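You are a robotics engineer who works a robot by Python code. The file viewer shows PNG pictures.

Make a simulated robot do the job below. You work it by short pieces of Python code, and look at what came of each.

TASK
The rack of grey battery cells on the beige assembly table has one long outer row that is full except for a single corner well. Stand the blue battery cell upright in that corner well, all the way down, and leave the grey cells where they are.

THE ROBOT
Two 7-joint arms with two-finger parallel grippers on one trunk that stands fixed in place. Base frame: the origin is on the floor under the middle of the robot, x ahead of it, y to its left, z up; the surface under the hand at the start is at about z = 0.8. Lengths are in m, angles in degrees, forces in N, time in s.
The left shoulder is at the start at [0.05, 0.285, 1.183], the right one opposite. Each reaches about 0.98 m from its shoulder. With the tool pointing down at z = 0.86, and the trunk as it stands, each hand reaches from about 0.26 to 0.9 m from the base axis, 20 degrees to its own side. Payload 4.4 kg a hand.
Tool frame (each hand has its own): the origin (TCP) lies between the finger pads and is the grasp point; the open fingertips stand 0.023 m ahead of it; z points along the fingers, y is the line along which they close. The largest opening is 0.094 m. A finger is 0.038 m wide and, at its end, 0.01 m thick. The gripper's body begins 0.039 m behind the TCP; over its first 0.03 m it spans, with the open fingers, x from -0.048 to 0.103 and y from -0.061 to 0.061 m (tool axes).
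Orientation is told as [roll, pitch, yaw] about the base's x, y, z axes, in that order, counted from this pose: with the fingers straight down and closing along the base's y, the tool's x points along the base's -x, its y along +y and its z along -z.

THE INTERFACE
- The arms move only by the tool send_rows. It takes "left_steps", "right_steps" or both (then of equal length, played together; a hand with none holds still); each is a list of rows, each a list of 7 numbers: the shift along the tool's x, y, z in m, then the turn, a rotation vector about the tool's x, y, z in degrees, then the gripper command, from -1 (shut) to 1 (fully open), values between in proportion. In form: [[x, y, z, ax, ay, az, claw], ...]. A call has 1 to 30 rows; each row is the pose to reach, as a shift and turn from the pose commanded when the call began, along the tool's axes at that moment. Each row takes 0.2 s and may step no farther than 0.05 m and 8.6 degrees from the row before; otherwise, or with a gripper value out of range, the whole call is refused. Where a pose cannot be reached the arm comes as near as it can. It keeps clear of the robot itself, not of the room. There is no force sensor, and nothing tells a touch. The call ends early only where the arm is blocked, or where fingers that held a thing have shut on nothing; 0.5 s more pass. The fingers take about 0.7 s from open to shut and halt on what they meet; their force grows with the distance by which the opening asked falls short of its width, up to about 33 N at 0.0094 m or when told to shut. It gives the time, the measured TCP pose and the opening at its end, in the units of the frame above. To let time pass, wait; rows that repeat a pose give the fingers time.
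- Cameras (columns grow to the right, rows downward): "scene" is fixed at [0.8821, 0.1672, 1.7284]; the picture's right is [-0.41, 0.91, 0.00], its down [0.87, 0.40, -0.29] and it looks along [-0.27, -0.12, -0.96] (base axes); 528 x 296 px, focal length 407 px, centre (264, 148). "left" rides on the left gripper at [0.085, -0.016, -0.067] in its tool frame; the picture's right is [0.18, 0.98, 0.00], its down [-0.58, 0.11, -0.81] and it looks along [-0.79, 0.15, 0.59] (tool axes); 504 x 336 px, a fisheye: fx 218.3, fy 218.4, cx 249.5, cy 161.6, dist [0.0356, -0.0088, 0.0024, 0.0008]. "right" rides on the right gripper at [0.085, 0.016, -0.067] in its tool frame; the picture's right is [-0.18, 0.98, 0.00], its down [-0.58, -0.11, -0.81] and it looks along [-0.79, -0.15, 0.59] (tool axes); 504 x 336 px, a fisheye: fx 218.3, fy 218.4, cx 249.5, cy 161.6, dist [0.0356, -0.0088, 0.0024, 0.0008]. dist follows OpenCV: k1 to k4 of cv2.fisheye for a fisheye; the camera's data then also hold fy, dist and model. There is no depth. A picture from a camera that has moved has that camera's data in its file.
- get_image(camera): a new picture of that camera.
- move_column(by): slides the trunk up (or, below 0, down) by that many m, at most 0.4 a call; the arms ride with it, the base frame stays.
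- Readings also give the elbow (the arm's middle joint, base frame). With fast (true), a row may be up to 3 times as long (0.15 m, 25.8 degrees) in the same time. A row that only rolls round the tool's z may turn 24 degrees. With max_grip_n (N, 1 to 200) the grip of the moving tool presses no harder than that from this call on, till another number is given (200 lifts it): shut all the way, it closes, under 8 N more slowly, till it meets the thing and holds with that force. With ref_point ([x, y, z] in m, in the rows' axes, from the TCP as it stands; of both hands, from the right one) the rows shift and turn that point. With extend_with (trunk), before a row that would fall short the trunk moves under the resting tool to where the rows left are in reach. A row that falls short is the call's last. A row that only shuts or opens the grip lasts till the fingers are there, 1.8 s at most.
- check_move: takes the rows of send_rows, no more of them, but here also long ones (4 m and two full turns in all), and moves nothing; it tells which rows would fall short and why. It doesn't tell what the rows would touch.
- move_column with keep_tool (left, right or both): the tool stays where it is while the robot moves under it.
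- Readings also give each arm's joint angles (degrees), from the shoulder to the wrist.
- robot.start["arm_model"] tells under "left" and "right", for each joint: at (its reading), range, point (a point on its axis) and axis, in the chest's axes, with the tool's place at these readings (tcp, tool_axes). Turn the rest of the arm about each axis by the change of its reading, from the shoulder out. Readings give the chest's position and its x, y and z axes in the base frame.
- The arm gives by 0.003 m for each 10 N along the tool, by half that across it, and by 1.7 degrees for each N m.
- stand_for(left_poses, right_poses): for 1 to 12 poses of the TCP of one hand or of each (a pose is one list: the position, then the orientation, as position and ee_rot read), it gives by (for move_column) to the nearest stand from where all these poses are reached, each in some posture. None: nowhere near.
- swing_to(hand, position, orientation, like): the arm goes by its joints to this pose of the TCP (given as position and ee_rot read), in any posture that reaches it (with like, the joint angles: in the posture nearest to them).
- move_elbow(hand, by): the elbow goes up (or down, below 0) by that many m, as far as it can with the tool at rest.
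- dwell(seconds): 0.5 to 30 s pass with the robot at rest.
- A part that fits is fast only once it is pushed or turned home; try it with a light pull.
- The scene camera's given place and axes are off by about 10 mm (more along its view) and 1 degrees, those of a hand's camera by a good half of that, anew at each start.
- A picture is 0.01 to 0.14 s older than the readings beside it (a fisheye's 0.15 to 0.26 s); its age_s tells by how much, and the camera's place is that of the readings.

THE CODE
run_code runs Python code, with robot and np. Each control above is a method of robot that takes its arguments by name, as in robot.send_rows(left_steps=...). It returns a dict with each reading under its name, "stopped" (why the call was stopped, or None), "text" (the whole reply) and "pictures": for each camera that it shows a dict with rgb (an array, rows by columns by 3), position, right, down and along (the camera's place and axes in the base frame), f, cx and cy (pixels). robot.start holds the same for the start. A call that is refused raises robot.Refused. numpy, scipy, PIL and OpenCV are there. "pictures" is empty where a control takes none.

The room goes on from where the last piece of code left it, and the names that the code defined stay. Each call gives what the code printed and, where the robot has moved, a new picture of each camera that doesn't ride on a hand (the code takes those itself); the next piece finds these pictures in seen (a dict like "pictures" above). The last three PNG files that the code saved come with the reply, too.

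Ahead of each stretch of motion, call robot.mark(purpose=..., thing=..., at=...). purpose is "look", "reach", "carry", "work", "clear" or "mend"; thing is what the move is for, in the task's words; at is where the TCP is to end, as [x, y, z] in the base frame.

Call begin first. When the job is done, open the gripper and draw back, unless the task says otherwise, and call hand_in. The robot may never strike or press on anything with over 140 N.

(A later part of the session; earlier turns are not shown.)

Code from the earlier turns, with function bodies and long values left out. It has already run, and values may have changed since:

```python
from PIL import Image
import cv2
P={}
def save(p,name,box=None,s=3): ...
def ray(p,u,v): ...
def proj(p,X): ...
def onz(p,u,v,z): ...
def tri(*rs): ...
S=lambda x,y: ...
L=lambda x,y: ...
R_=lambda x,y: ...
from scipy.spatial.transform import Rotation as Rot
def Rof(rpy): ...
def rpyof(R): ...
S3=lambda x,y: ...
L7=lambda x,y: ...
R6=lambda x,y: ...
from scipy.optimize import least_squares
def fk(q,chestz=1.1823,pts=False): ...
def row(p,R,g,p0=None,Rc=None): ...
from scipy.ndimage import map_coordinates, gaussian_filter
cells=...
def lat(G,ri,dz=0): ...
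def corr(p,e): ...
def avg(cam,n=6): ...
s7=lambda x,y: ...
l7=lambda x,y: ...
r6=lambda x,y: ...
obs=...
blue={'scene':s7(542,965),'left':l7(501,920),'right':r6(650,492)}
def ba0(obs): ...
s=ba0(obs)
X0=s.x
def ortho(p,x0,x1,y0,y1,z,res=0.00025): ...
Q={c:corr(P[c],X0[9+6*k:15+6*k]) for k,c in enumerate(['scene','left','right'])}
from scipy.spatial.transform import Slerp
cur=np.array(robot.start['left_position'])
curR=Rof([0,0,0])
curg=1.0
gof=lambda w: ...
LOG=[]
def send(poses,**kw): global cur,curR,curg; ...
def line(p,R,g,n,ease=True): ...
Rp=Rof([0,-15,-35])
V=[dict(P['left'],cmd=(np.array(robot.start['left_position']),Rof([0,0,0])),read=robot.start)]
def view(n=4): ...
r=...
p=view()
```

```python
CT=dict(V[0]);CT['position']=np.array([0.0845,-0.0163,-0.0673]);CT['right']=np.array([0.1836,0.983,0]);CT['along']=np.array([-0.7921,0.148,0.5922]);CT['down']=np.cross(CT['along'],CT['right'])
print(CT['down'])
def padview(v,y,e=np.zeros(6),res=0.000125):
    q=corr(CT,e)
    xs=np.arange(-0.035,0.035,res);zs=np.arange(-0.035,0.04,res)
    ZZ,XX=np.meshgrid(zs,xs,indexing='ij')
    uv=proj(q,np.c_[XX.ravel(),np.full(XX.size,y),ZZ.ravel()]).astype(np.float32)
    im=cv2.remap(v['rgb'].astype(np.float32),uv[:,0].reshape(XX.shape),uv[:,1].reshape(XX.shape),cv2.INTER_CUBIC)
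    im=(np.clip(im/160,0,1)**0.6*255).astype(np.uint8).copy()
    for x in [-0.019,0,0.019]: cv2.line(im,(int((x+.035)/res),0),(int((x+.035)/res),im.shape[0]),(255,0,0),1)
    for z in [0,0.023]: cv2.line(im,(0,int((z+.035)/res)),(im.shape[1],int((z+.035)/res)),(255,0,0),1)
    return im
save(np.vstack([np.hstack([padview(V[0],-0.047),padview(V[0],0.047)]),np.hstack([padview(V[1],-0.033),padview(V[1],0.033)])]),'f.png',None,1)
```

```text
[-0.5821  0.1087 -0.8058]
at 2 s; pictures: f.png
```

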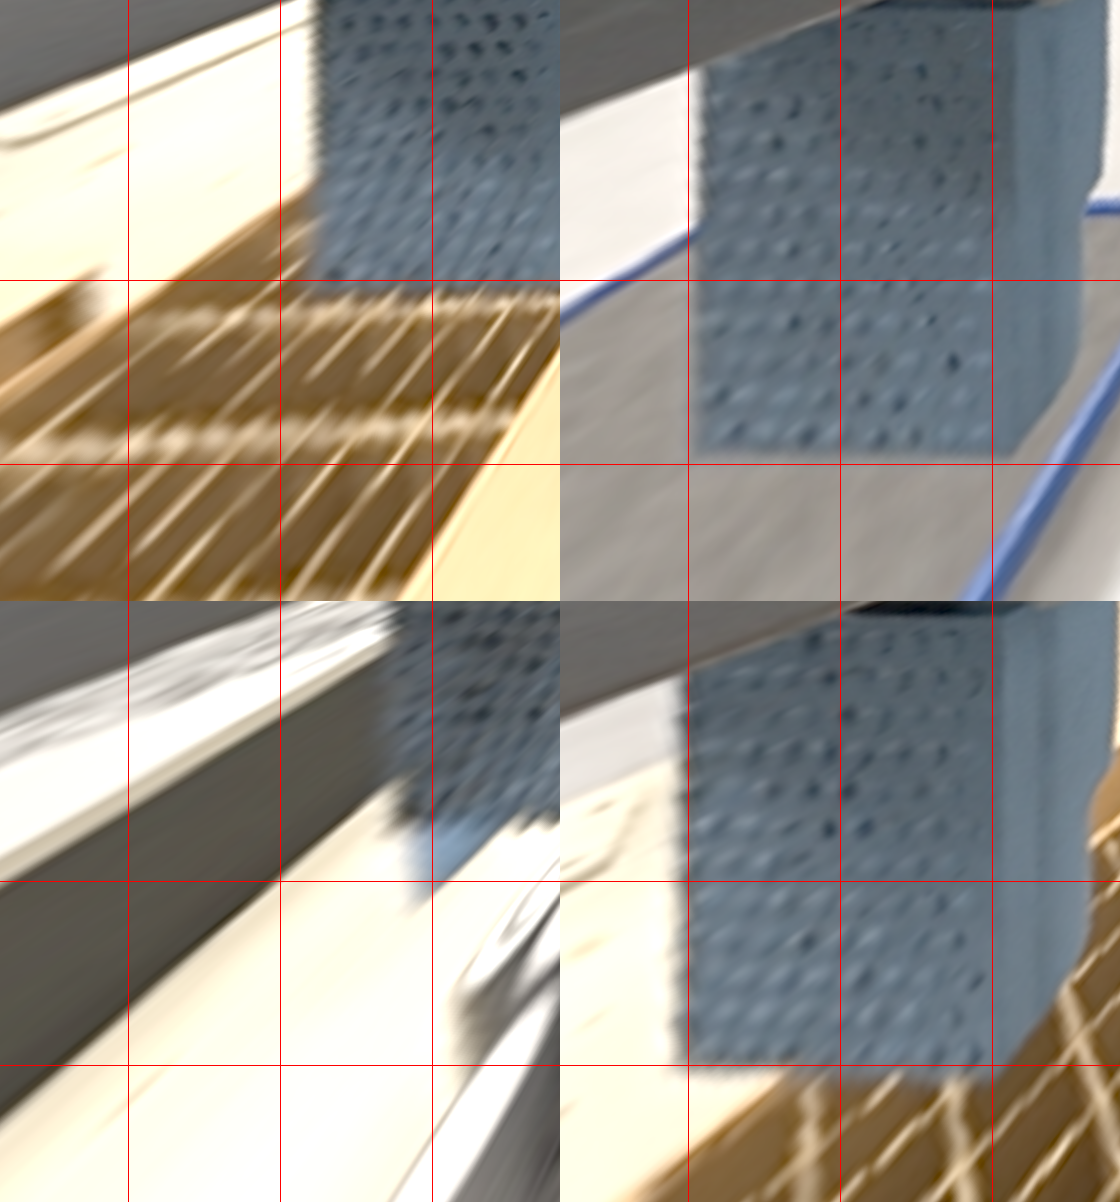

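```python
def gray(p): return p['rgb'].astype(float).mean(2)
def samp(g,uv): return map_coordinates(g,[uv[:,1],uv[:,0]],order=3,mode='nearest',prefilter=True)
from scipy.ndimage import spline_filter
def sampf(gs,uv): return map_coordinates(gs,[uv[:,1],uv[:,0]],order=3,mode='nearest',prefilter=False)
def disc(q,gs,C,r0=0.0083,w=0.0017,mincon=25):
    C=C.copy();th=np.linspace(0,2*np.pi,36,endpoint=False);D=np.c_[np.cos(th),np.sin(th),0*th]
    for it in range(3):
        rs=np.linspace(r0-w,r0+w,35)
        uv=proj(q,(C+rs[None,:,None]*D[:,None,:]).reshape(-1,3))
        if uv.min()<1 or uv[:,0].max()>gs.shape[1]-2 or uv[:,1].max()>gs.shape[0]-2: return None
        I=sampf(gs,uv).reshape(36,-1);dI=-np.gradient(I,axis=1);k=dI.argmax(1)
        con=np.array([I[j,:k[j]+1].max()-I[j,k[j]:].min() for j in range(36)])
        ok=(k>0)&(k<34)&(con>mincon)
        if ok.sum()<20: return None
        pts=rs[k][ok,None]*D[ok,:2]
        s=least_squares(lambda x:(np.linalg.norm(pts-x[:2],axis=1)-x[2])*1e3,[0,0,r0],loss='soft_l1',f_scale=0.15,x_scale=1e-3)
        C[:2]+=s.x[:2]
    rms=np.sqrt(np.mean(s.fun**2))
    if ok.sum()<31 or rms>0.3: return None
    return C,s.x[2],rms
def dot(q,g,X,rad=3):
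    u=proj(q,X)[0]
    for it in range(2):
        i,j=int(round(u[0])),int(round(u[1]))
        if i<5 or j<5 or i>g.shape[1]-6 or j>g.shape[0]-6: return None
        W=g[j-rad:j+rad+1,i-rad:i+rad+1]
        if it==0:
            a,b=np.unravel_index(W.argmin(),W.shape);u=np.array([i+b-rad,j+a-rad]);continue
    yy,xx=np.mgrid[-rad:rad+1,-rad:rad+1];m=(np.maximum(abs(xx),abs(yy))==rad)
    A=np.c_[np.ones(m.sum()),xx[m],yy[m]];c=np.linalg.lstsq(A,W[m],rcond=None)[0]
    if c[0]<100 or np.std(W[m]-A@c)>3.5: return None
    d=c[0]+c[1]*xx+c[2]*yy-W
    if d.max()<14: return None
    d=np.clip(d-0.15*d.max(),0,None)*~m
    return np.array([i+(d*xx).sum()/d.sum(),j+(d*yy).sum()/d.sum()])
def dots(T,ij):
    ij=np.atleast_2d(ij).astype(float)*T[4];c,s=np.cos(T[3]),np.sin(T[3])
    return np.c_[T[0]+c*ij[:,0]-s*ij[:,1],T[1]+s*ij[:,0]+c*ij[:,1],np.full(len(ij),T[2])]
DIJ=[(i,j) for i in range(-4,5) for j in range(-4,3)]
def detect(v,q,G,T):
    g=gray(v);gs=spline_filter(g);v['co']=[];v['do']=[];rr=[]
    for c in cells:
        C=lat(G,c)[0]
        if v.get('model') and np.linalg.norm(C-q['position'])>0.45: continue
        d=disc(q,gs,C)
        if d is not None: v['co'].append((c,proj(q,d[0])[0]));rr.append(d[1])
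    for ij in DIJ:
        u=dot(q,g,dots(T,ij))
        if u is not None: v['do'].append((ij,u))
    print('cells',len(v['co']),'dots',len(v['do']),'r',np.mean(rr) if rr else None)
def pnp(v,pts,uv):
    s=least_squares(lambda e:np.r_[(proj(corr(v,e),pts)-uv).ravel()/0.4,e[:3]/0.01,e[3:]/0.01],np.zeros(6),x_scale=0.01)
    print('pnp',s.x,np.abs(s.fun[:-6]).max()*.4);return corr(v,s.x)
G=X0[:6].copy();T=np.array([0.841,0.095,0.806,G[3],0.05])
l5=lambda x,y:(100+x/5-.5,y/5-.5)
q1=pnp(V[1],lat(G,[(5,15),(4,15),(3,15),(2,15),(1,15),(0,14),(2,9),(5,12)]),np.array([l5(301,106),l5(309,197),l5(398,245),l5(403,324),l5(482,368),l5(413,463),l5(45,497),l5(84,239)]))
detect(P['scene'],Q['scene'],G,T);detect(P['right'],Q['right'],G,T);detect(V[0],Q['left'],G,T);detect(V[1],q1,G,T)
def overlay(v,name,box=None,s=3,pts=(),curves=(),gam=1):
    im=Image.fromarray((np.clip(v['rgb']/255,0,1)**gam*255).astype(np.uint8));box=box or (0,0,im.width,im.height)
    im=im.crop(box);im=np.array(im.resize((int(im.width*s),int(im.height*s)),Image.BICUBIC))
    f=lambda u:((np.atleast_2d(u)+.5-box[:2])*s-.5)
    for u in pts: cv2.circle(im,tuple(np.round(f(u)[0]*16).astype(int).tolist()),32,(255,0,0),-1,cv2.LINE_AA,4)
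    for u,col in curves: cv2.polylines(im,[np.round(f(u)*16).astype(np.int32)],False,col,1,cv2.LINE_AA,4)
    if name: Image.fromarray(im).save(name)
    return im
overlay(V[1],'l.png',pts=[b for a,b in V[1]['co']+V[1]['do']])
overlay(P['scene'],'s.png',pts=[b for a,b in P['scene']['co']+P['scene']['do']])
overlay(V[0],'f.png',(60,70,420,240),4,gam=0.6)
```

```text
pnp [-0.0034 -0.0017  0.0035 -0.002   0.0036  0.0017] 0.2942040731080624
cells 59 dots 21 r 0.0080955443860461
cells 21 dots 13 r 0.008239527637836122
cells 14 dots 5 r 0.007961084518566827
cells 26 dots 16 r 0.007810163548114925
at 2 s; pictures: l.png, s.png, f.png
```

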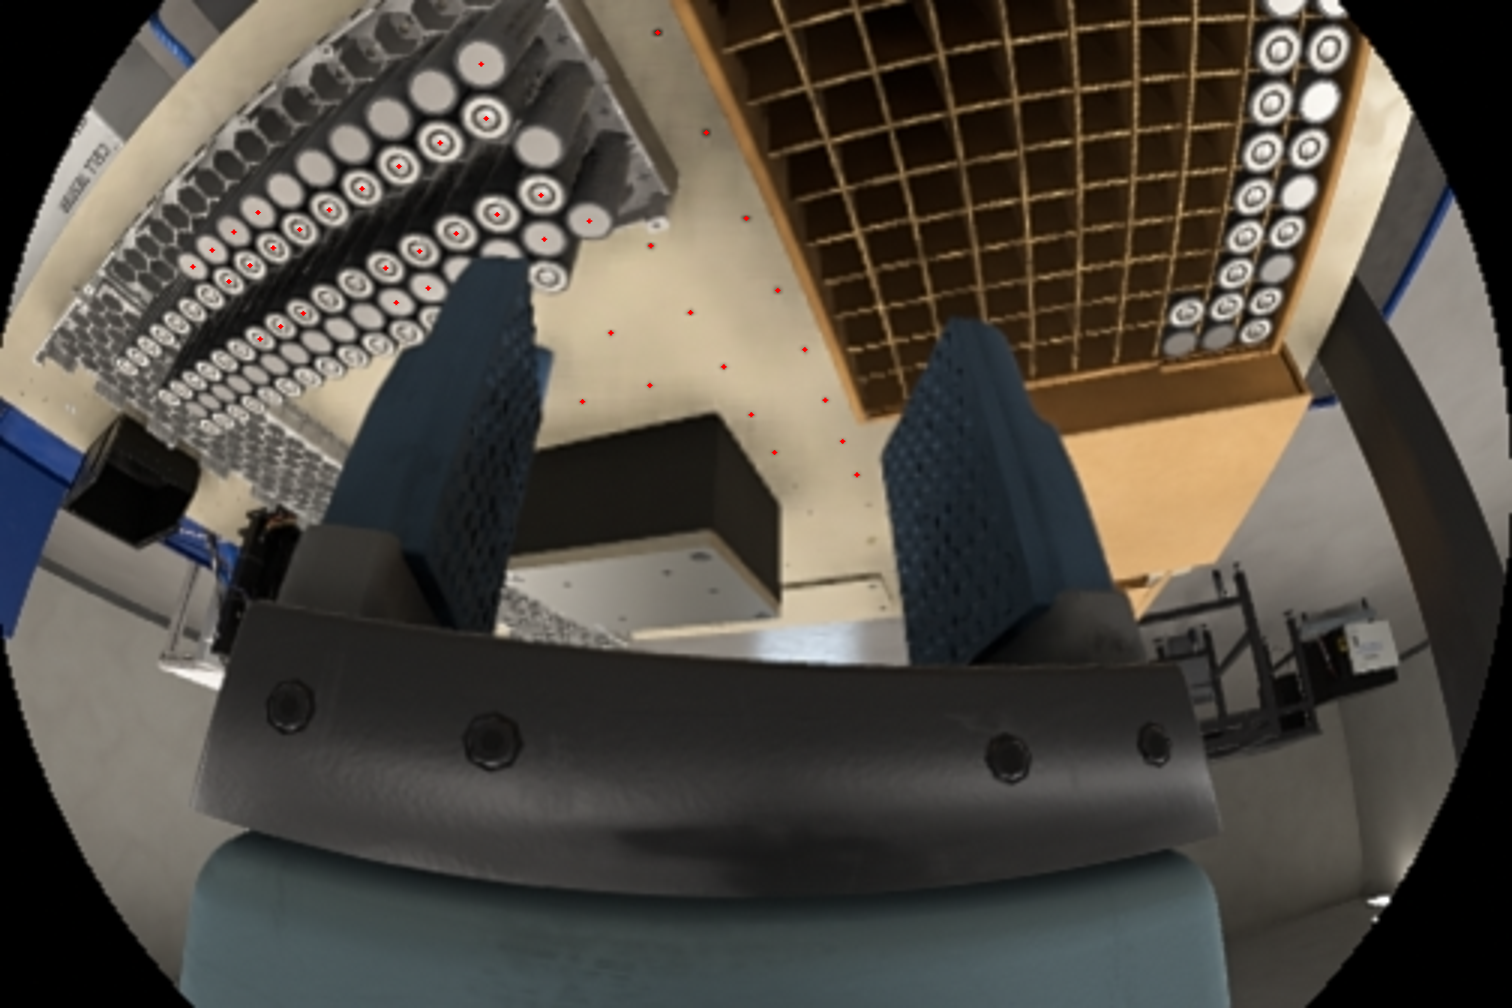

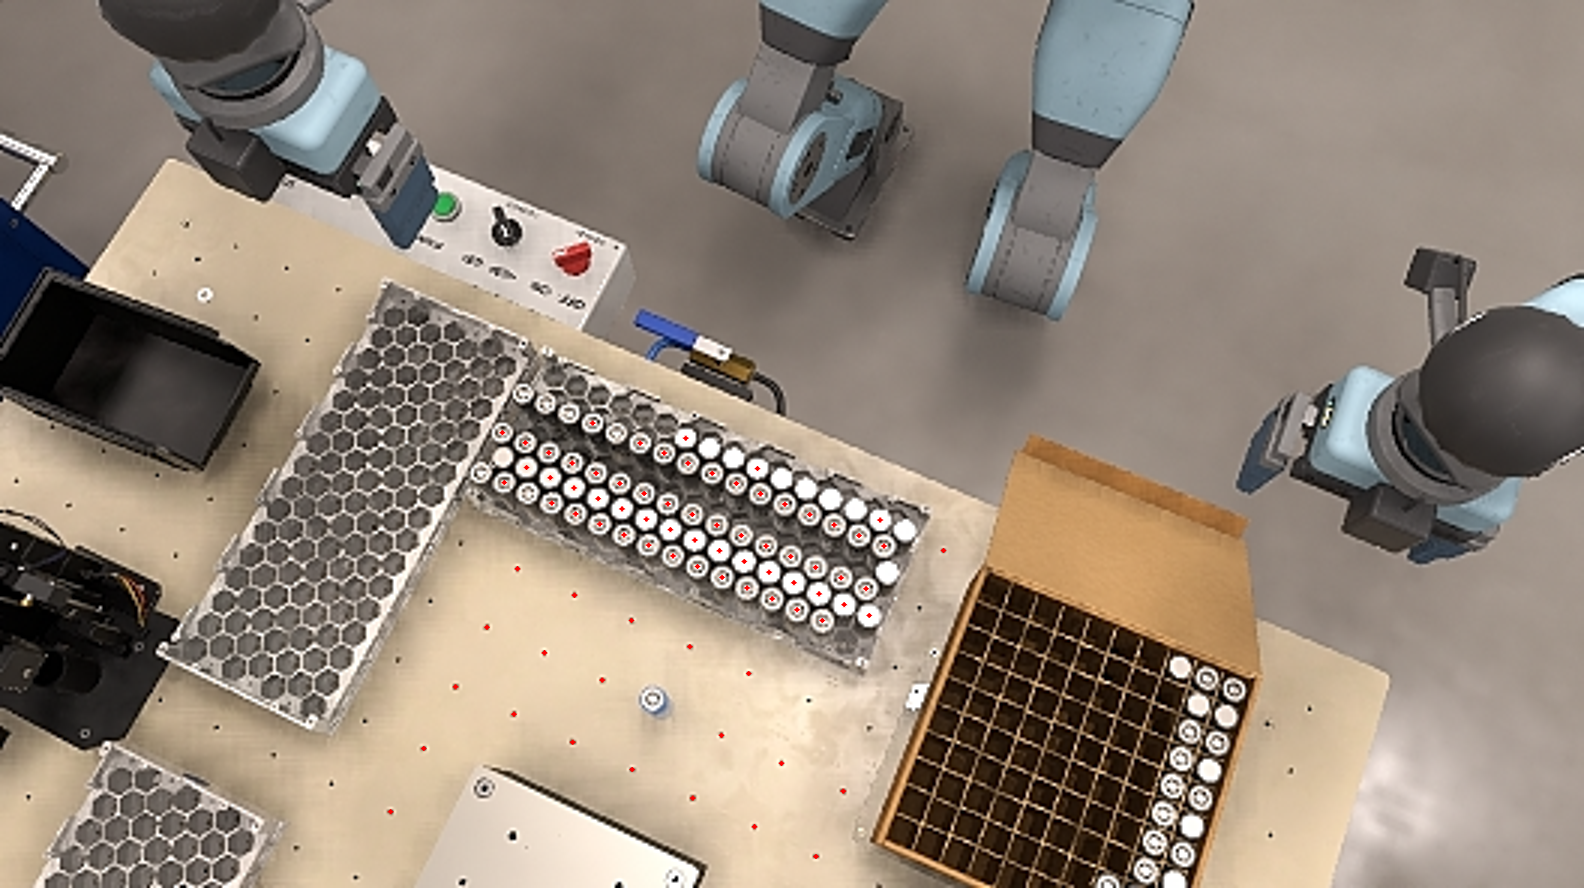

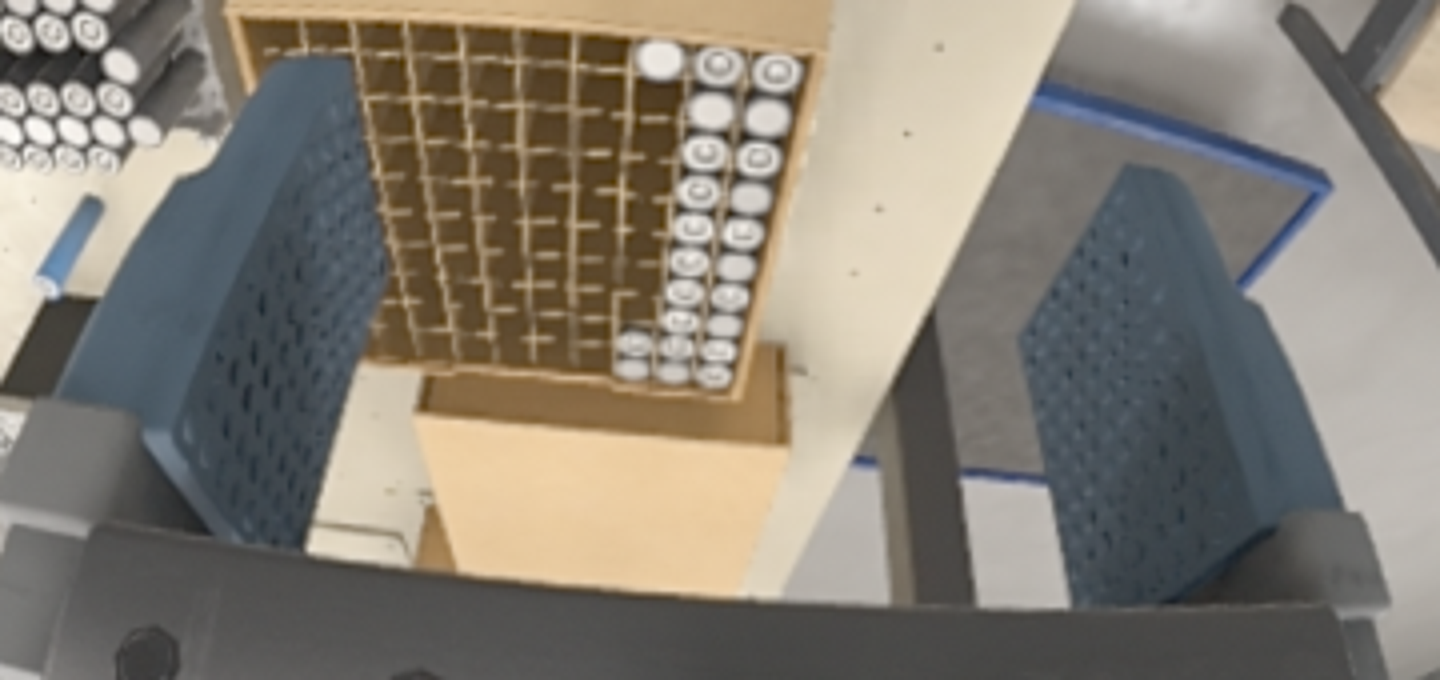

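```python
def bundle(x0=None,fing=None,verbose=True):
    n=len(V)
    def cams(x):
        qs=[corr(P['scene'],x[14:20]),corr(P['right'],x[20:26])]
        qs+=[corr(v,x[26:32]+x[32+6*k:38+6*k]) for k,v in enumerate(V)]
        return qs
    vs=[P['scene'],P['right']]+V
    def res(x,rep=False):
        G=x[:6];T=x[6:11];B=x[11:14];o=[]
        for v,q in zip(vs,cams(x)):
            a=b=np.zeros(1)
            if v.get('co'): a=(proj(q,lat(G,[a for a,b in v['co']]))-np.array([b for a,b in v['co']])).ravel();o.append(a/0.2)
            if v.get('do'): b=(proj(q,dots(T,[a for a,b in v['do']]))-np.array([b for a,b in v['do']])).ravel();o.append(b/0.2)
            if 'bt' in v: o.append((proj(q,B)[0]-v['bt'])/0.3)
            if rep: print('rms',np.sqrt(np.mean(a**2)).round(3),np.sqrt(np.mean(b**2)).round(3),proj(q,B)[0]-v['bt'] if 'bt' in v else '')
        o+=[x[14:17]/[.008,.008,.015],x[17:20]/.012,x[20:23]/[.005,.005,.009],x[23:26]/.008,x[26:29]/[.005,.005,.009],x[29:32]/.008]
        for k in range(n): o+=[x[32+6*k:35+6*k]/.0008,x[35+6*k:38+6*k]/.001]
        o.append([(G[5]-G[4]*np.sqrt(3)/2)/0.00005])
        if fing is not None: o.append((x[26:29]-fing)/0.001)
        return np.concatenate(o)
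    if x0 is None: x0=np.r_[G,T,X0[6:9],X0[9:15],X0[21:27],X0[15:21]]
    x0=np.r_[x0,np.zeros(32+6*n-len(x0))]
    s=least_squares(res,x0,x_scale=0.01,loss='soft_l1');x=s.x;sd=np.sqrt(np.diag(np.linalg.inv(s.jac.T@s.jac)))
    if verbose:
        res(x,True)
        print('G',x[:4],x[4:6]*1e3,'sd',sd[:4]);print('T',x[6:10],x[10]*1e3,'B',x[11:14]);print('left e',x[26:32],sd[26:32]);print(x[32:].reshape(-1,6))
    for v,q in zip(vs,cams(x)): v['q']={k:q[k] for k in q if k!='q'}
    return x
P['scene']['bt']=blue['scene'];P['right']['bt']=blue['right'];V[0]['bt']=blue['left']
X1=bundle()
f4=lambda x,y:(60+x/4-.5,70+y/4-.5)
FO=[(0,-.047,f4(351,58)),(1,-.047,f4(388,275)),(0,.047,f4(1128,165)),(1,.047,f4(1020,340)),(2,-.047,f4(168,432)),(2,.047,f4(1277,525)),
(0,-.0329,l5(376,432)),(0,.0329,l5(1087,529)),(1,.0329,l5(971,757)),(2,-.0329,l5(205,925)),(2,.0329,l5(1240,1010))]
def fingfit(rot,free=True):
    def res(x):
        q=corr(CT,np.r_[x[:3],rot+x[8:11]]);o=[]
        for k,y,uv in FO:
            X=[[x[3],0,0.023],[-x[3],0,0.023],[x[6],0,x[4]]][k];X[1]=y+np.sign(y)*(x[5] if k<2 else x[7])
            o+=list((proj(q,X)[0]-uv)/0.6)
        return np.r_[o,x[5]/(0.01 if free else 0.0001),x[8:11]/0.003]
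    s=least_squares(res,[0,0,0,0.019,-0.03,0,0.019,0,0,0,0],x_scale=0.01);print(s.x,corr(CT,np.r_[s.x[:3],rot])['position'],np.sqrt(np.diag(np.linalg.inv(s.jac.T@s.jac))),s.fun.round(1));return s.x
fingfit(X1[29:32]);fingfit(X1[29:32],False)
```

```text
rms 0.061 0.089 [0.1894 0.0475]
rms 0.062 0.105 [-0.1099  0.0604]
rms 0.074 0.133 [-0.1062 -0.0133]
rms 0.116 0.158 
G [0.7485 0.1527 0.8701 0.0114] [19.695 17.036] sd [0.0038 0.0027 0.0056 0.0052]
T [0.8478 0.0956 0.8013 0.002 ] 49.798726689572156 B [0.8475 0.0459 0.8654]
left e [-0.0002 -0.0016  0.0082  0.0007  0.0007  0.0064] [0.0031 0.0039 0.0037 0.0018 0.0055 0.0032]
[[ 0.0001 -0.0005  0.0002  0.     -0.0037  0.0016]
 [-0.0001  0.0004 -0.0002 -0.      0.0045 -0.0012]]
[ 0.004  -0.001   0.0083  0.0189 -0.0313  0.0022  0.0224  0.0006  0.0003
 -0.0022  0.0023] [ 0.0792 -0.0113 -0.0616] [0.0004 0.0005 0.0018 0.0003 0.0012 0.0007 0.0012 0.0006 0.0029 0.0026
 0.0016] [-0.5  0.1  0.3 -1.7 -0.4 -0.3 -0.8 -0.2 -1.6  1.6 -1.3  1.   0.7 -0.
  1.2  0.5  0.   1.6  1.1 -1.   0.8 -1.7  0.2  0.1 -0.7  0.8]
[ 0.0036 -0.0021  0.0137  0.0181 -0.0279  0.0001  0.0198 -0.0002 -0.0002
 -0.0013  0.0031] [ 0.0755 -0.011  -0.0575] [0.0003 0.0004 0.0004 0.0002 0.0005 0.0001 0.0008 0.0005 0.0029 0.0026
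 0.0016] [-0.8  0.2  0.1 -1.6  0.7 -0.1  0.1 -0.1 -2.7  1.6 -1.2  0.8  2.8  0.2
  0.4  0.3 -0.7  1.6  1.3 -0.8 -0.1 -1.9  0.5 -0.1 -0.4  1. ]
at 2 s; pictures: none, as the robot has not moved
```

```python
import inspect
FING=np.array([0.004,-0.001,0.0085])
def bundle(x0=None,fing=FING,verbose=True):
    n=len(V)
    def cams(x):
        qs=[corr(P['scene'],x[14:20]),corr(P['right'],x[20:26])]
        qs+=[corr(v,x[26:32]+x[32+6*k:38+6*k]) for k,v in enumerate(V)]
        return qs
    vs=[P['scene'],P['right']]+V
    def res(x,rep=False):
        G=x[:6];T=x[6:11];B=x[11:14];o=[]
        for v,q in zip(vs,cams(x)):
            a=b=np.zeros(1)
            if v.get('co'): a=(proj(q,lat(G,[a for a,b in v['co']]))-np.array([b for a,b in v['co']])).ravel();o.append(a/0.2)
            if v.get('do'): b=(proj(q,dots(T,[a for a,b in v['do']]))-np.array([b for a,b in v['do']])).ravel();o.append(b/0.2)
            if 'bt' in v: o.append((proj(q,B)[0]-v['bt'])/0.3)
            if rep: print('rms',np.sqrt(np.mean(a**2)).round(3),np.sqrt(np.mean(b**2)).round(3),proj(q,B)[0]-v['bt'] if 'bt' in v else '')
        o+=[x[14:17]/[.008,.008,.015],x[17:20]/.012,x[20:23]/[.005,.005,.009],x[23:26]/.008,x[26:29]/[.005,.005,.009],x[29:32]/.008]
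        for k in range(n): o+=[x[32+6*k:35+6*k]/.0008,x[35+6*k:38+6*k]/.003]
        o.append([(G[5]-G[4]*np.sqrt(3)/2)/0.00005])
        if fing is not None: o.append((x[26:29]-fing)/[0.0007,0.0007,0.0015])
        return np.concatenate(o)
    x0=np.r_[x0,np.zeros(32+6*n-len(x0))]
    s=least_squares(res,x0,x_scale=0.01,loss='soft_l1');x=s.x;sd=np.sqrt(np.diag(np.linalg.inv(s.jac.T@s.jac)))
    if verbose:
        res(x,True)
        print('G',x[:4],x[4:6]*1e3,'sd',sd[:4]);print('T',x[6:10],x[10]*1e3,'B',x[11:14]);print('left e',x[26:32],sd[26:32]);print(x[32:].reshape(-1,6))
    for v,q in zip(vs,cams(x)): v['q']={k:q[k] for k in q if k!='q'}
    return x
X1=bundle(X1);G=X1[:6];T=X1[6:11];B=X1[11:14]
Rp=Rof([0,-15,-30]);Rw=Rof([0,-15,-140])
tip=np.array([0,0,0.023])
grasp=B-[0,0,0.011]-Rp@tip;print('grasp',grasp)
pre=grasp+[0,0,0.034]-0.004*np.array([np.cos(np.radians(-30)),np.sin(np.radians(-30)),0])
place=G[:3]+[0,0,0.002]-Rw@tip
c=robot.check_move(left_steps=[row(pre,Rp,0),row(grasp,Rp,0),row(grasp+[0,0,0.05],Rp,0),row(place+[0.005,0.003,0.03],Rw,0),row(place,Rw,0)]);print(c['text'])
if 'every row is in reach' in c['text']:
    robot.mark(purpose='reach',thing='blue battery cell',at=grasp.tolist())
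    r=send(line(pre,Rp,gof(0.042),9))
    p=view();save(p,'l.png',None,3)
```

```text
rms 0.062 0.089 [0.1712 0.0132]
rms 0.062 0.106 [-0.1133  0.0653]
rms 0.075 0.093 [-0.0648 -0.0009]
rms 0.117 0.156 
G [0.7513 0.1553 0.8685 0.0131] [19.8668 17.1845] sd [0.002  0.0016 0.0019 0.0048]
T [0.8516 0.0979 0.799  0.0037] 50.23889281427716 B [0.8513 0.0477 0.8638]
left e [ 0.0038 -0.001   0.0085  0.0001  0.0017  0.0055] [0.0007 0.0007 0.0014 0.0026 0.0051 0.0037]
[[ 0.0001  0.0001  0.0005 -0.0004 -0.0038  0.0026]
 [-0.0004 -0.0001 -0.0004  0.0004  0.0051 -0.0014]]
grasp [0.8461 0.0507 0.875 ]
every row is in reach
cmd [0.8427 0.0527 0.909 ] [  0. -15. -30.] | read [0.8414, 0.054, 0.9076] [0.1, -14.8, -30.0] 0.042 [73.9, 0.5, -66.5, 35.6, 61.3, -75.1, 2.0] [0.0008, 0.0003, 1.1823] stopped None
cam in read tool [ 0.0844 -0.0167 -0.0656] in cmd tool [ 0.0862 -0.0163 -0.0649] [-0.7898  0.15    0.5948] [ 0.1841  0.9829 -0.0035] 2.9206094867987193
at 4 s; pictures: scene, l.png
```

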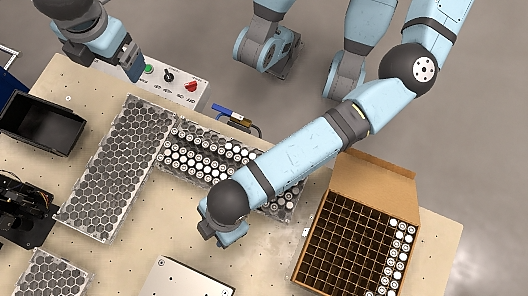

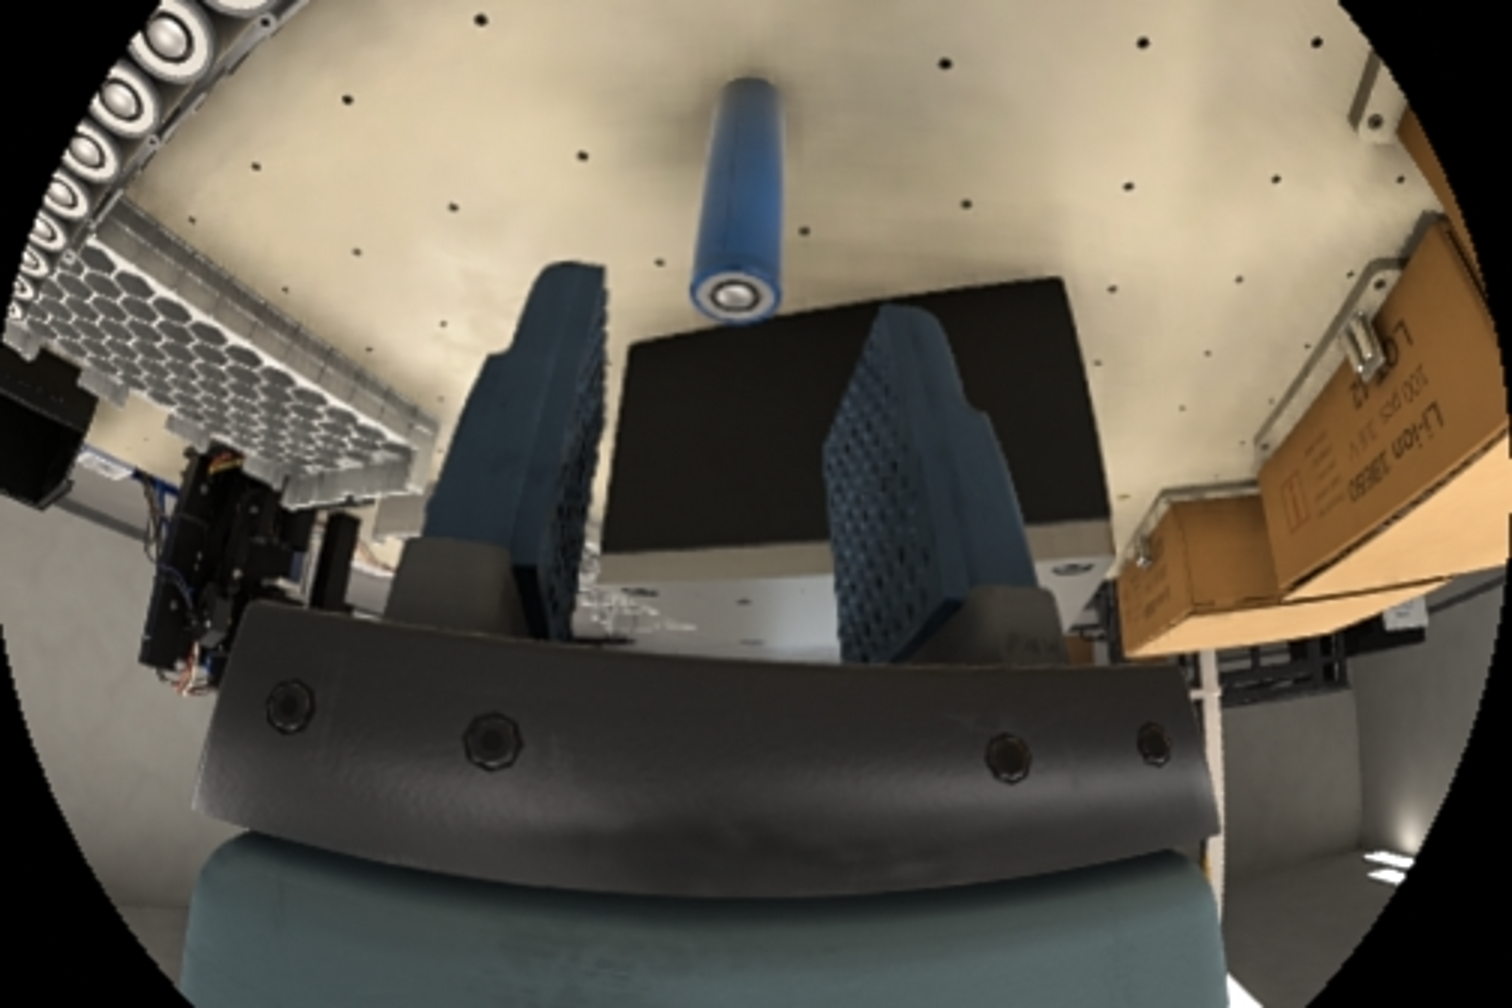

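```python
V.pop();p=view()
def dot(q,g,X,rad=None):
    u=proj(q,X)[0]
    rad=4 if np.linalg.norm(X-q['position'])<0.22 else 3
    for it in range(2):
        i,j=int(round(u[0])),int(round(u[1]))
        if i<5 or j<5 or i>g.shape[1]-6 or j>g.shape[0]-6: return None
        W=g[j-rad:j+rad+1,i-rad:i+rad+1]
        if it==0:
            a,b=np.unravel_index(W.argmin(),W.shape);u=np.array([i+b-rad,j+a-rad]);continue
    yy,xx=np.mgrid[-rad:rad+1,-rad:rad+1];m=(np.maximum(abs(xx),abs(yy))==rad)
    A=np.c_[np.ones(m.sum()),xx[m],yy[m]];c=np.linalg.lstsq(A,W[m],rcond=None)[0]
    if c[0]<90 or np.std(W[m]-A@c)>3.5: return None
    d=c[0]+c[1]*xx+c[2]*yy-W
    if d.max()<14: return None
    d=np.clip(d-0.15*d.max(),0,None)*~m
    return np.array([i+(d*xx).sum()/d.sum(),j+(d*yy).sum()/d.sum()])
q=corr(p,X1[26:32]);detect(p,q,G,T);p['co']=[]
l3=lambda x,y:(x/3-.5,y/3-.5)
p['bt']=l3(735.5,294)
X1=bundle(X1);G=X1[:6];T=X1[6:11];B=X1[11:14]
def cylcurves(q,top,ax,r=0.0092,Lc=0.065):
    ax=ax/np.linalg.norm(ax);e1=q['position']-top;e1=e1-ax*(e1@ax);D=np.linalg.norm(e1);e1/=D;e2=np.cross(ax,e1)
    th=np.linspace(0,2*np.pi,73);c=r*(np.outer(np.cos(th),e1)+np.outer(np.sin(th),e2))
    a=np.arccos(r/D);t=np.linspace(0,Lc,20)[:,None]*ax
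    return [proj(q,top+c),proj(q,top-Lc*ax+c)]+[proj(q,top-t+r*(np.cos(a)*e1+s*np.sin(a)*e2)) for s in (1,-1)]
up=np.array([0,0,1.])
overlay(p,'l.png',pts=[b for a,b in p['do']])
a=overlay(p,None,(220,15,275,120),10,curves=[(c,(255,0,0)) for c in cylcurves(p['q'],B,up)],gam=.7);b=overlay(p,None,(220,15,275,120),10,gam=.7)
save(np.hstack([a,b]),'c.png',None,1)
overlay(p,'f.png',(150,70,350,230),7,gam=.6)
```

```text
cam in read tool [ 0.0844 -0.0167 -0.0656] in cmd tool [ 0.0862 -0.0163 -0.0649] [-0.7898  0.15    0.5948] [ 0.1841  0.9829 -0.0035] 3.766971547778088
cells 0 dots 19 r None
rms 0.061 0.089 [0.2641 0.0553]
rms 0.062 0.108 [-0.0982 -0.03  ]
rms 0.074 0.094 [ 0.0395 -0.0966]
rms 0.117 0.157 
rms 0.0 0.093 [-0.0307  0.0591]
G [0.7508 0.1556 0.8688 0.0136] [19.8315 17.1516] sd [0.0014 0.001  0.0012 0.0031]
T [0.851  0.0984 0.7994 0.0042] 50.14485465113957 B [0.8507 0.0485 0.8638]
left e [ 0.0037 -0.001   0.0086  0.0006  0.0002  0.0033] [0.0007 0.0007 0.0013 0.002  0.0034 0.0029]
[[ 0.0001 -0.      0.0005 -0.0001 -0.0021  0.0042]
 [-0.0003 -0.0002 -0.0006  0.      0.0069  0.0003]
 [-0.      0.0002  0.0001  0.0002 -0.0011 -0.0035]]
at 4 s; pictures: l.png, c.png, f.png
```

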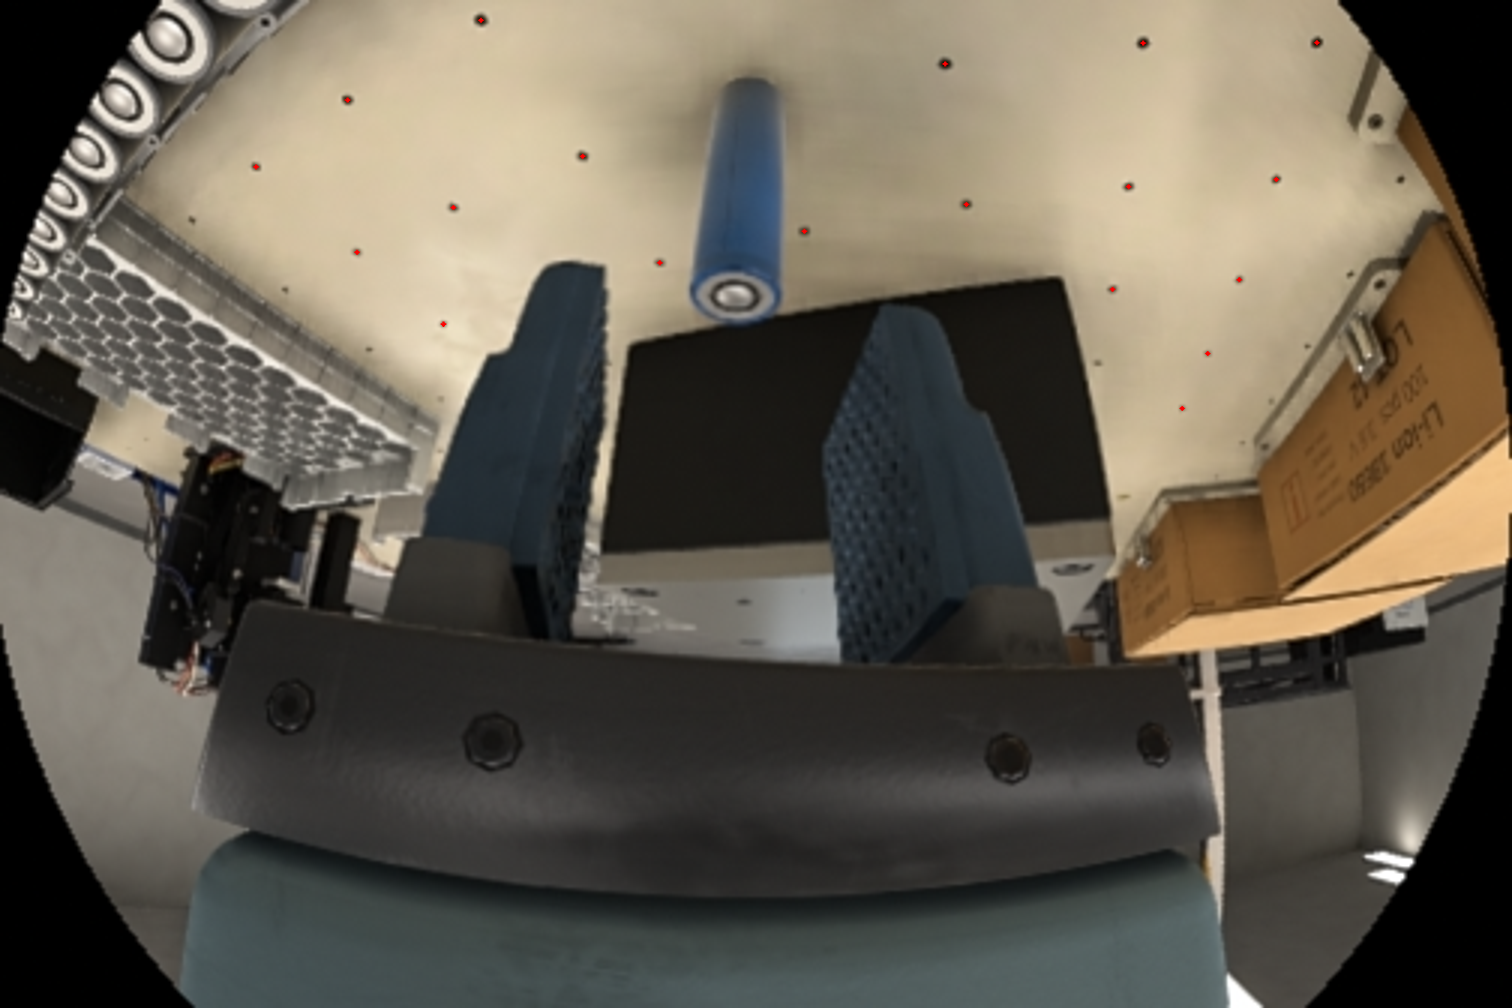

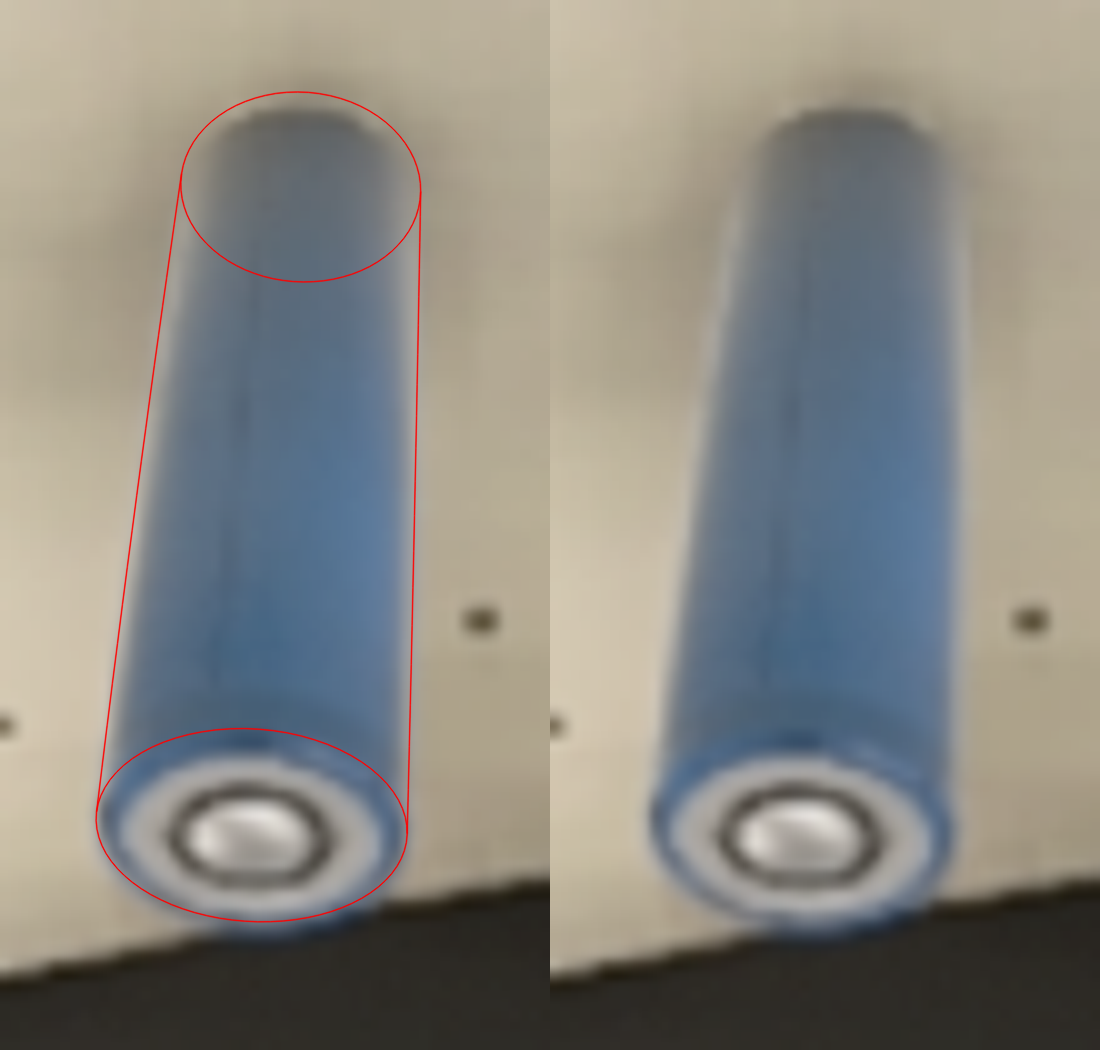

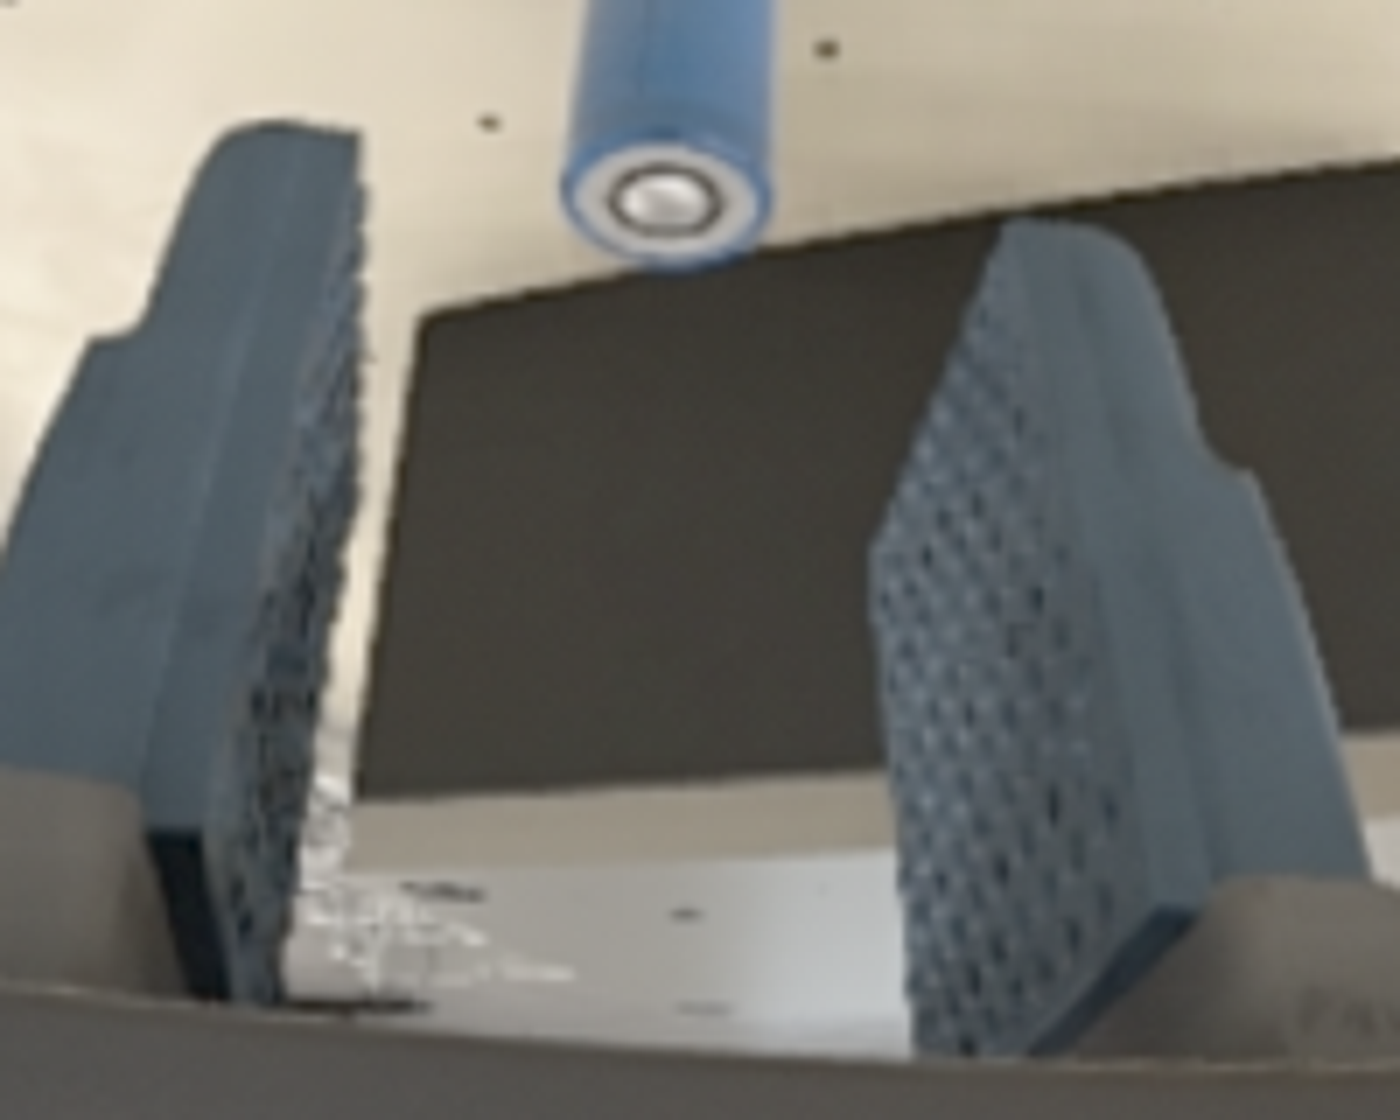

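```python
f7=lambda x,y:(150+x/7-.5,70+y/7-.5)
FO+=[(0,-.021,f7(359,131)),(0,.021,f7(1005,220)),(1,.021,f7(872,548)),(1,-.021,f7(355,490)),(2,-.021,f7(203,830)),(2,.021,f7(1156,906))]
xf=fingfit(X1[29:32])
QT=corr(CT,np.r_[xf[:3],X1[29:32]+xf[8:11]])
def toolpose(q):
    Rc=np.c_[q['right'],q['down'],q['along']];Rt=np.c_[QT['right'],QT['down'],QT['along']]
    R=Rc@Rt.T;return q['position']-R@QT['position'],R
for v in V:
    tp,tR=toolpose(v['q']);print('vis',tp,rpyof(tR),'cmd',v['cmd'][0],'read',v['read']['left_position'],v['read']['left_ee_rot'])
print('cell top in tool',tR.T@(B-tp))
# height of the rack top: correlate the empty near row between views
ims=[]
for z in np.arange(0.812,0.84,0.002):
    o=[gaussian_filter(ortho(v['q'],0.637,0.66,-0.06,0.15,z,0.0005).mean(2),1) for v in (V[0],V[1])]
    o=[a-gaussian_filter(a,6) for a in o]
    o2=[gaussian_filter(ortho(v['q'],0.64,0.665,-0.15,-0.03,z,0.0005).mean(2),1) for v in (P['scene'],V[1])]
    o2=[a-gaussian_filter(a,8) for a in o2]
    print(round(z,3),np.corrcoef(o[0].ravel(),o[1].ravel())[0,1].round(2),np.corrcoef(o2[0].ravel(),o2[1].ravel())[0,1].round(2))
def hexc(q,c,z,af=None):
    af=af or G[4];C=lat(G,c)[0];th=G[3]+np.radians(np.arange(0,361,60))
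    return proj(q,np.c_[C[0]+af/np.sqrt(3)*np.cos(th),C[1]+af/np.sqrt(3)*np.sin(th),np.full(7,z)])
a=overlay(V[1],None,(60,0,200,80),9,curves=[(hexc(V[1]['q'],(6,i),0.824),(255,0,0)) for i in range(6,16)]+[(hexc(V[1]['q'],(0,15),0.824),(255,0,0))],gam=.7)
save(np.vstack([a,overlay(V[1],None,(60,0,200,80),9,gam=.7)]),'c.png',None,1)
```

```text
[ 0.0043 -0.0014  0.0114  0.0182 -0.0296  0.0009  0.021  -0.0001 -0.0002
 -0.0044  0.0049] [ 0.0771 -0.0105 -0.0595] [0.0003 0.0004 0.0009 0.0002 0.0007 0.0003 0.0007 0.0003 0.0029 0.0023
 0.0015] [-0.8  0.1 -0.  -3.1 -0.7 -0.4 -0.3 -1.3 -3.1  1.1 -2.3  1.1  1.5  0.1
 -0.3  0.2 -0.5  0.4  0.2 -1.3 -1.3 -1.7  0.5 -0.   1.9  0.4  0.9  1.9
 -0.1  2.   1.6  0.3  1.9  0.3  0.1 -0.1 -1.5  1.6]
vis [0.5849 0.3942 1.0674] [0.0698 0.0262 0.1409] cmd [0.5876 0.395  1.0659] read [0.5876, 0.395, 1.0659] [0.0, 0.0, 0.0]
vis [0.6986 0.2363 1.0059] [ -0.0184  -6.5787 -29.3973] cmd [0.7   0.235 1.005] read [0.7005, 0.2356, 1.0035] [-0.2, -6.7, -30.0]
vis [0.8395 0.054  0.9075] [ -0.2379 -14.8104 -29.52  ] cmd [0.8427 0.0527 0.909 ] read [0.8414, 0.054, 0.9076] [0.1, -14.8, -30.0]
cell top in tool [-0.0009  0.0009  0.0454]
0.812 0.23 -0.04
0.814 0.31 -0.04
0.816 0.4 0.09
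0.818 0.46 0.48
0.82 0.46 0.68
0.822 0.4 0.39
0.824 0.32 0.11
0.826 0.22 0.05
0.828 0.12 0.05
0.83 0.03 0.09
0.832 -0.03 0.07
0.834 -0.06 -0.04
0.836 -0.07 -0.07
0.838 -0.05 -0.05
at 4 s; pictures: c.png
```

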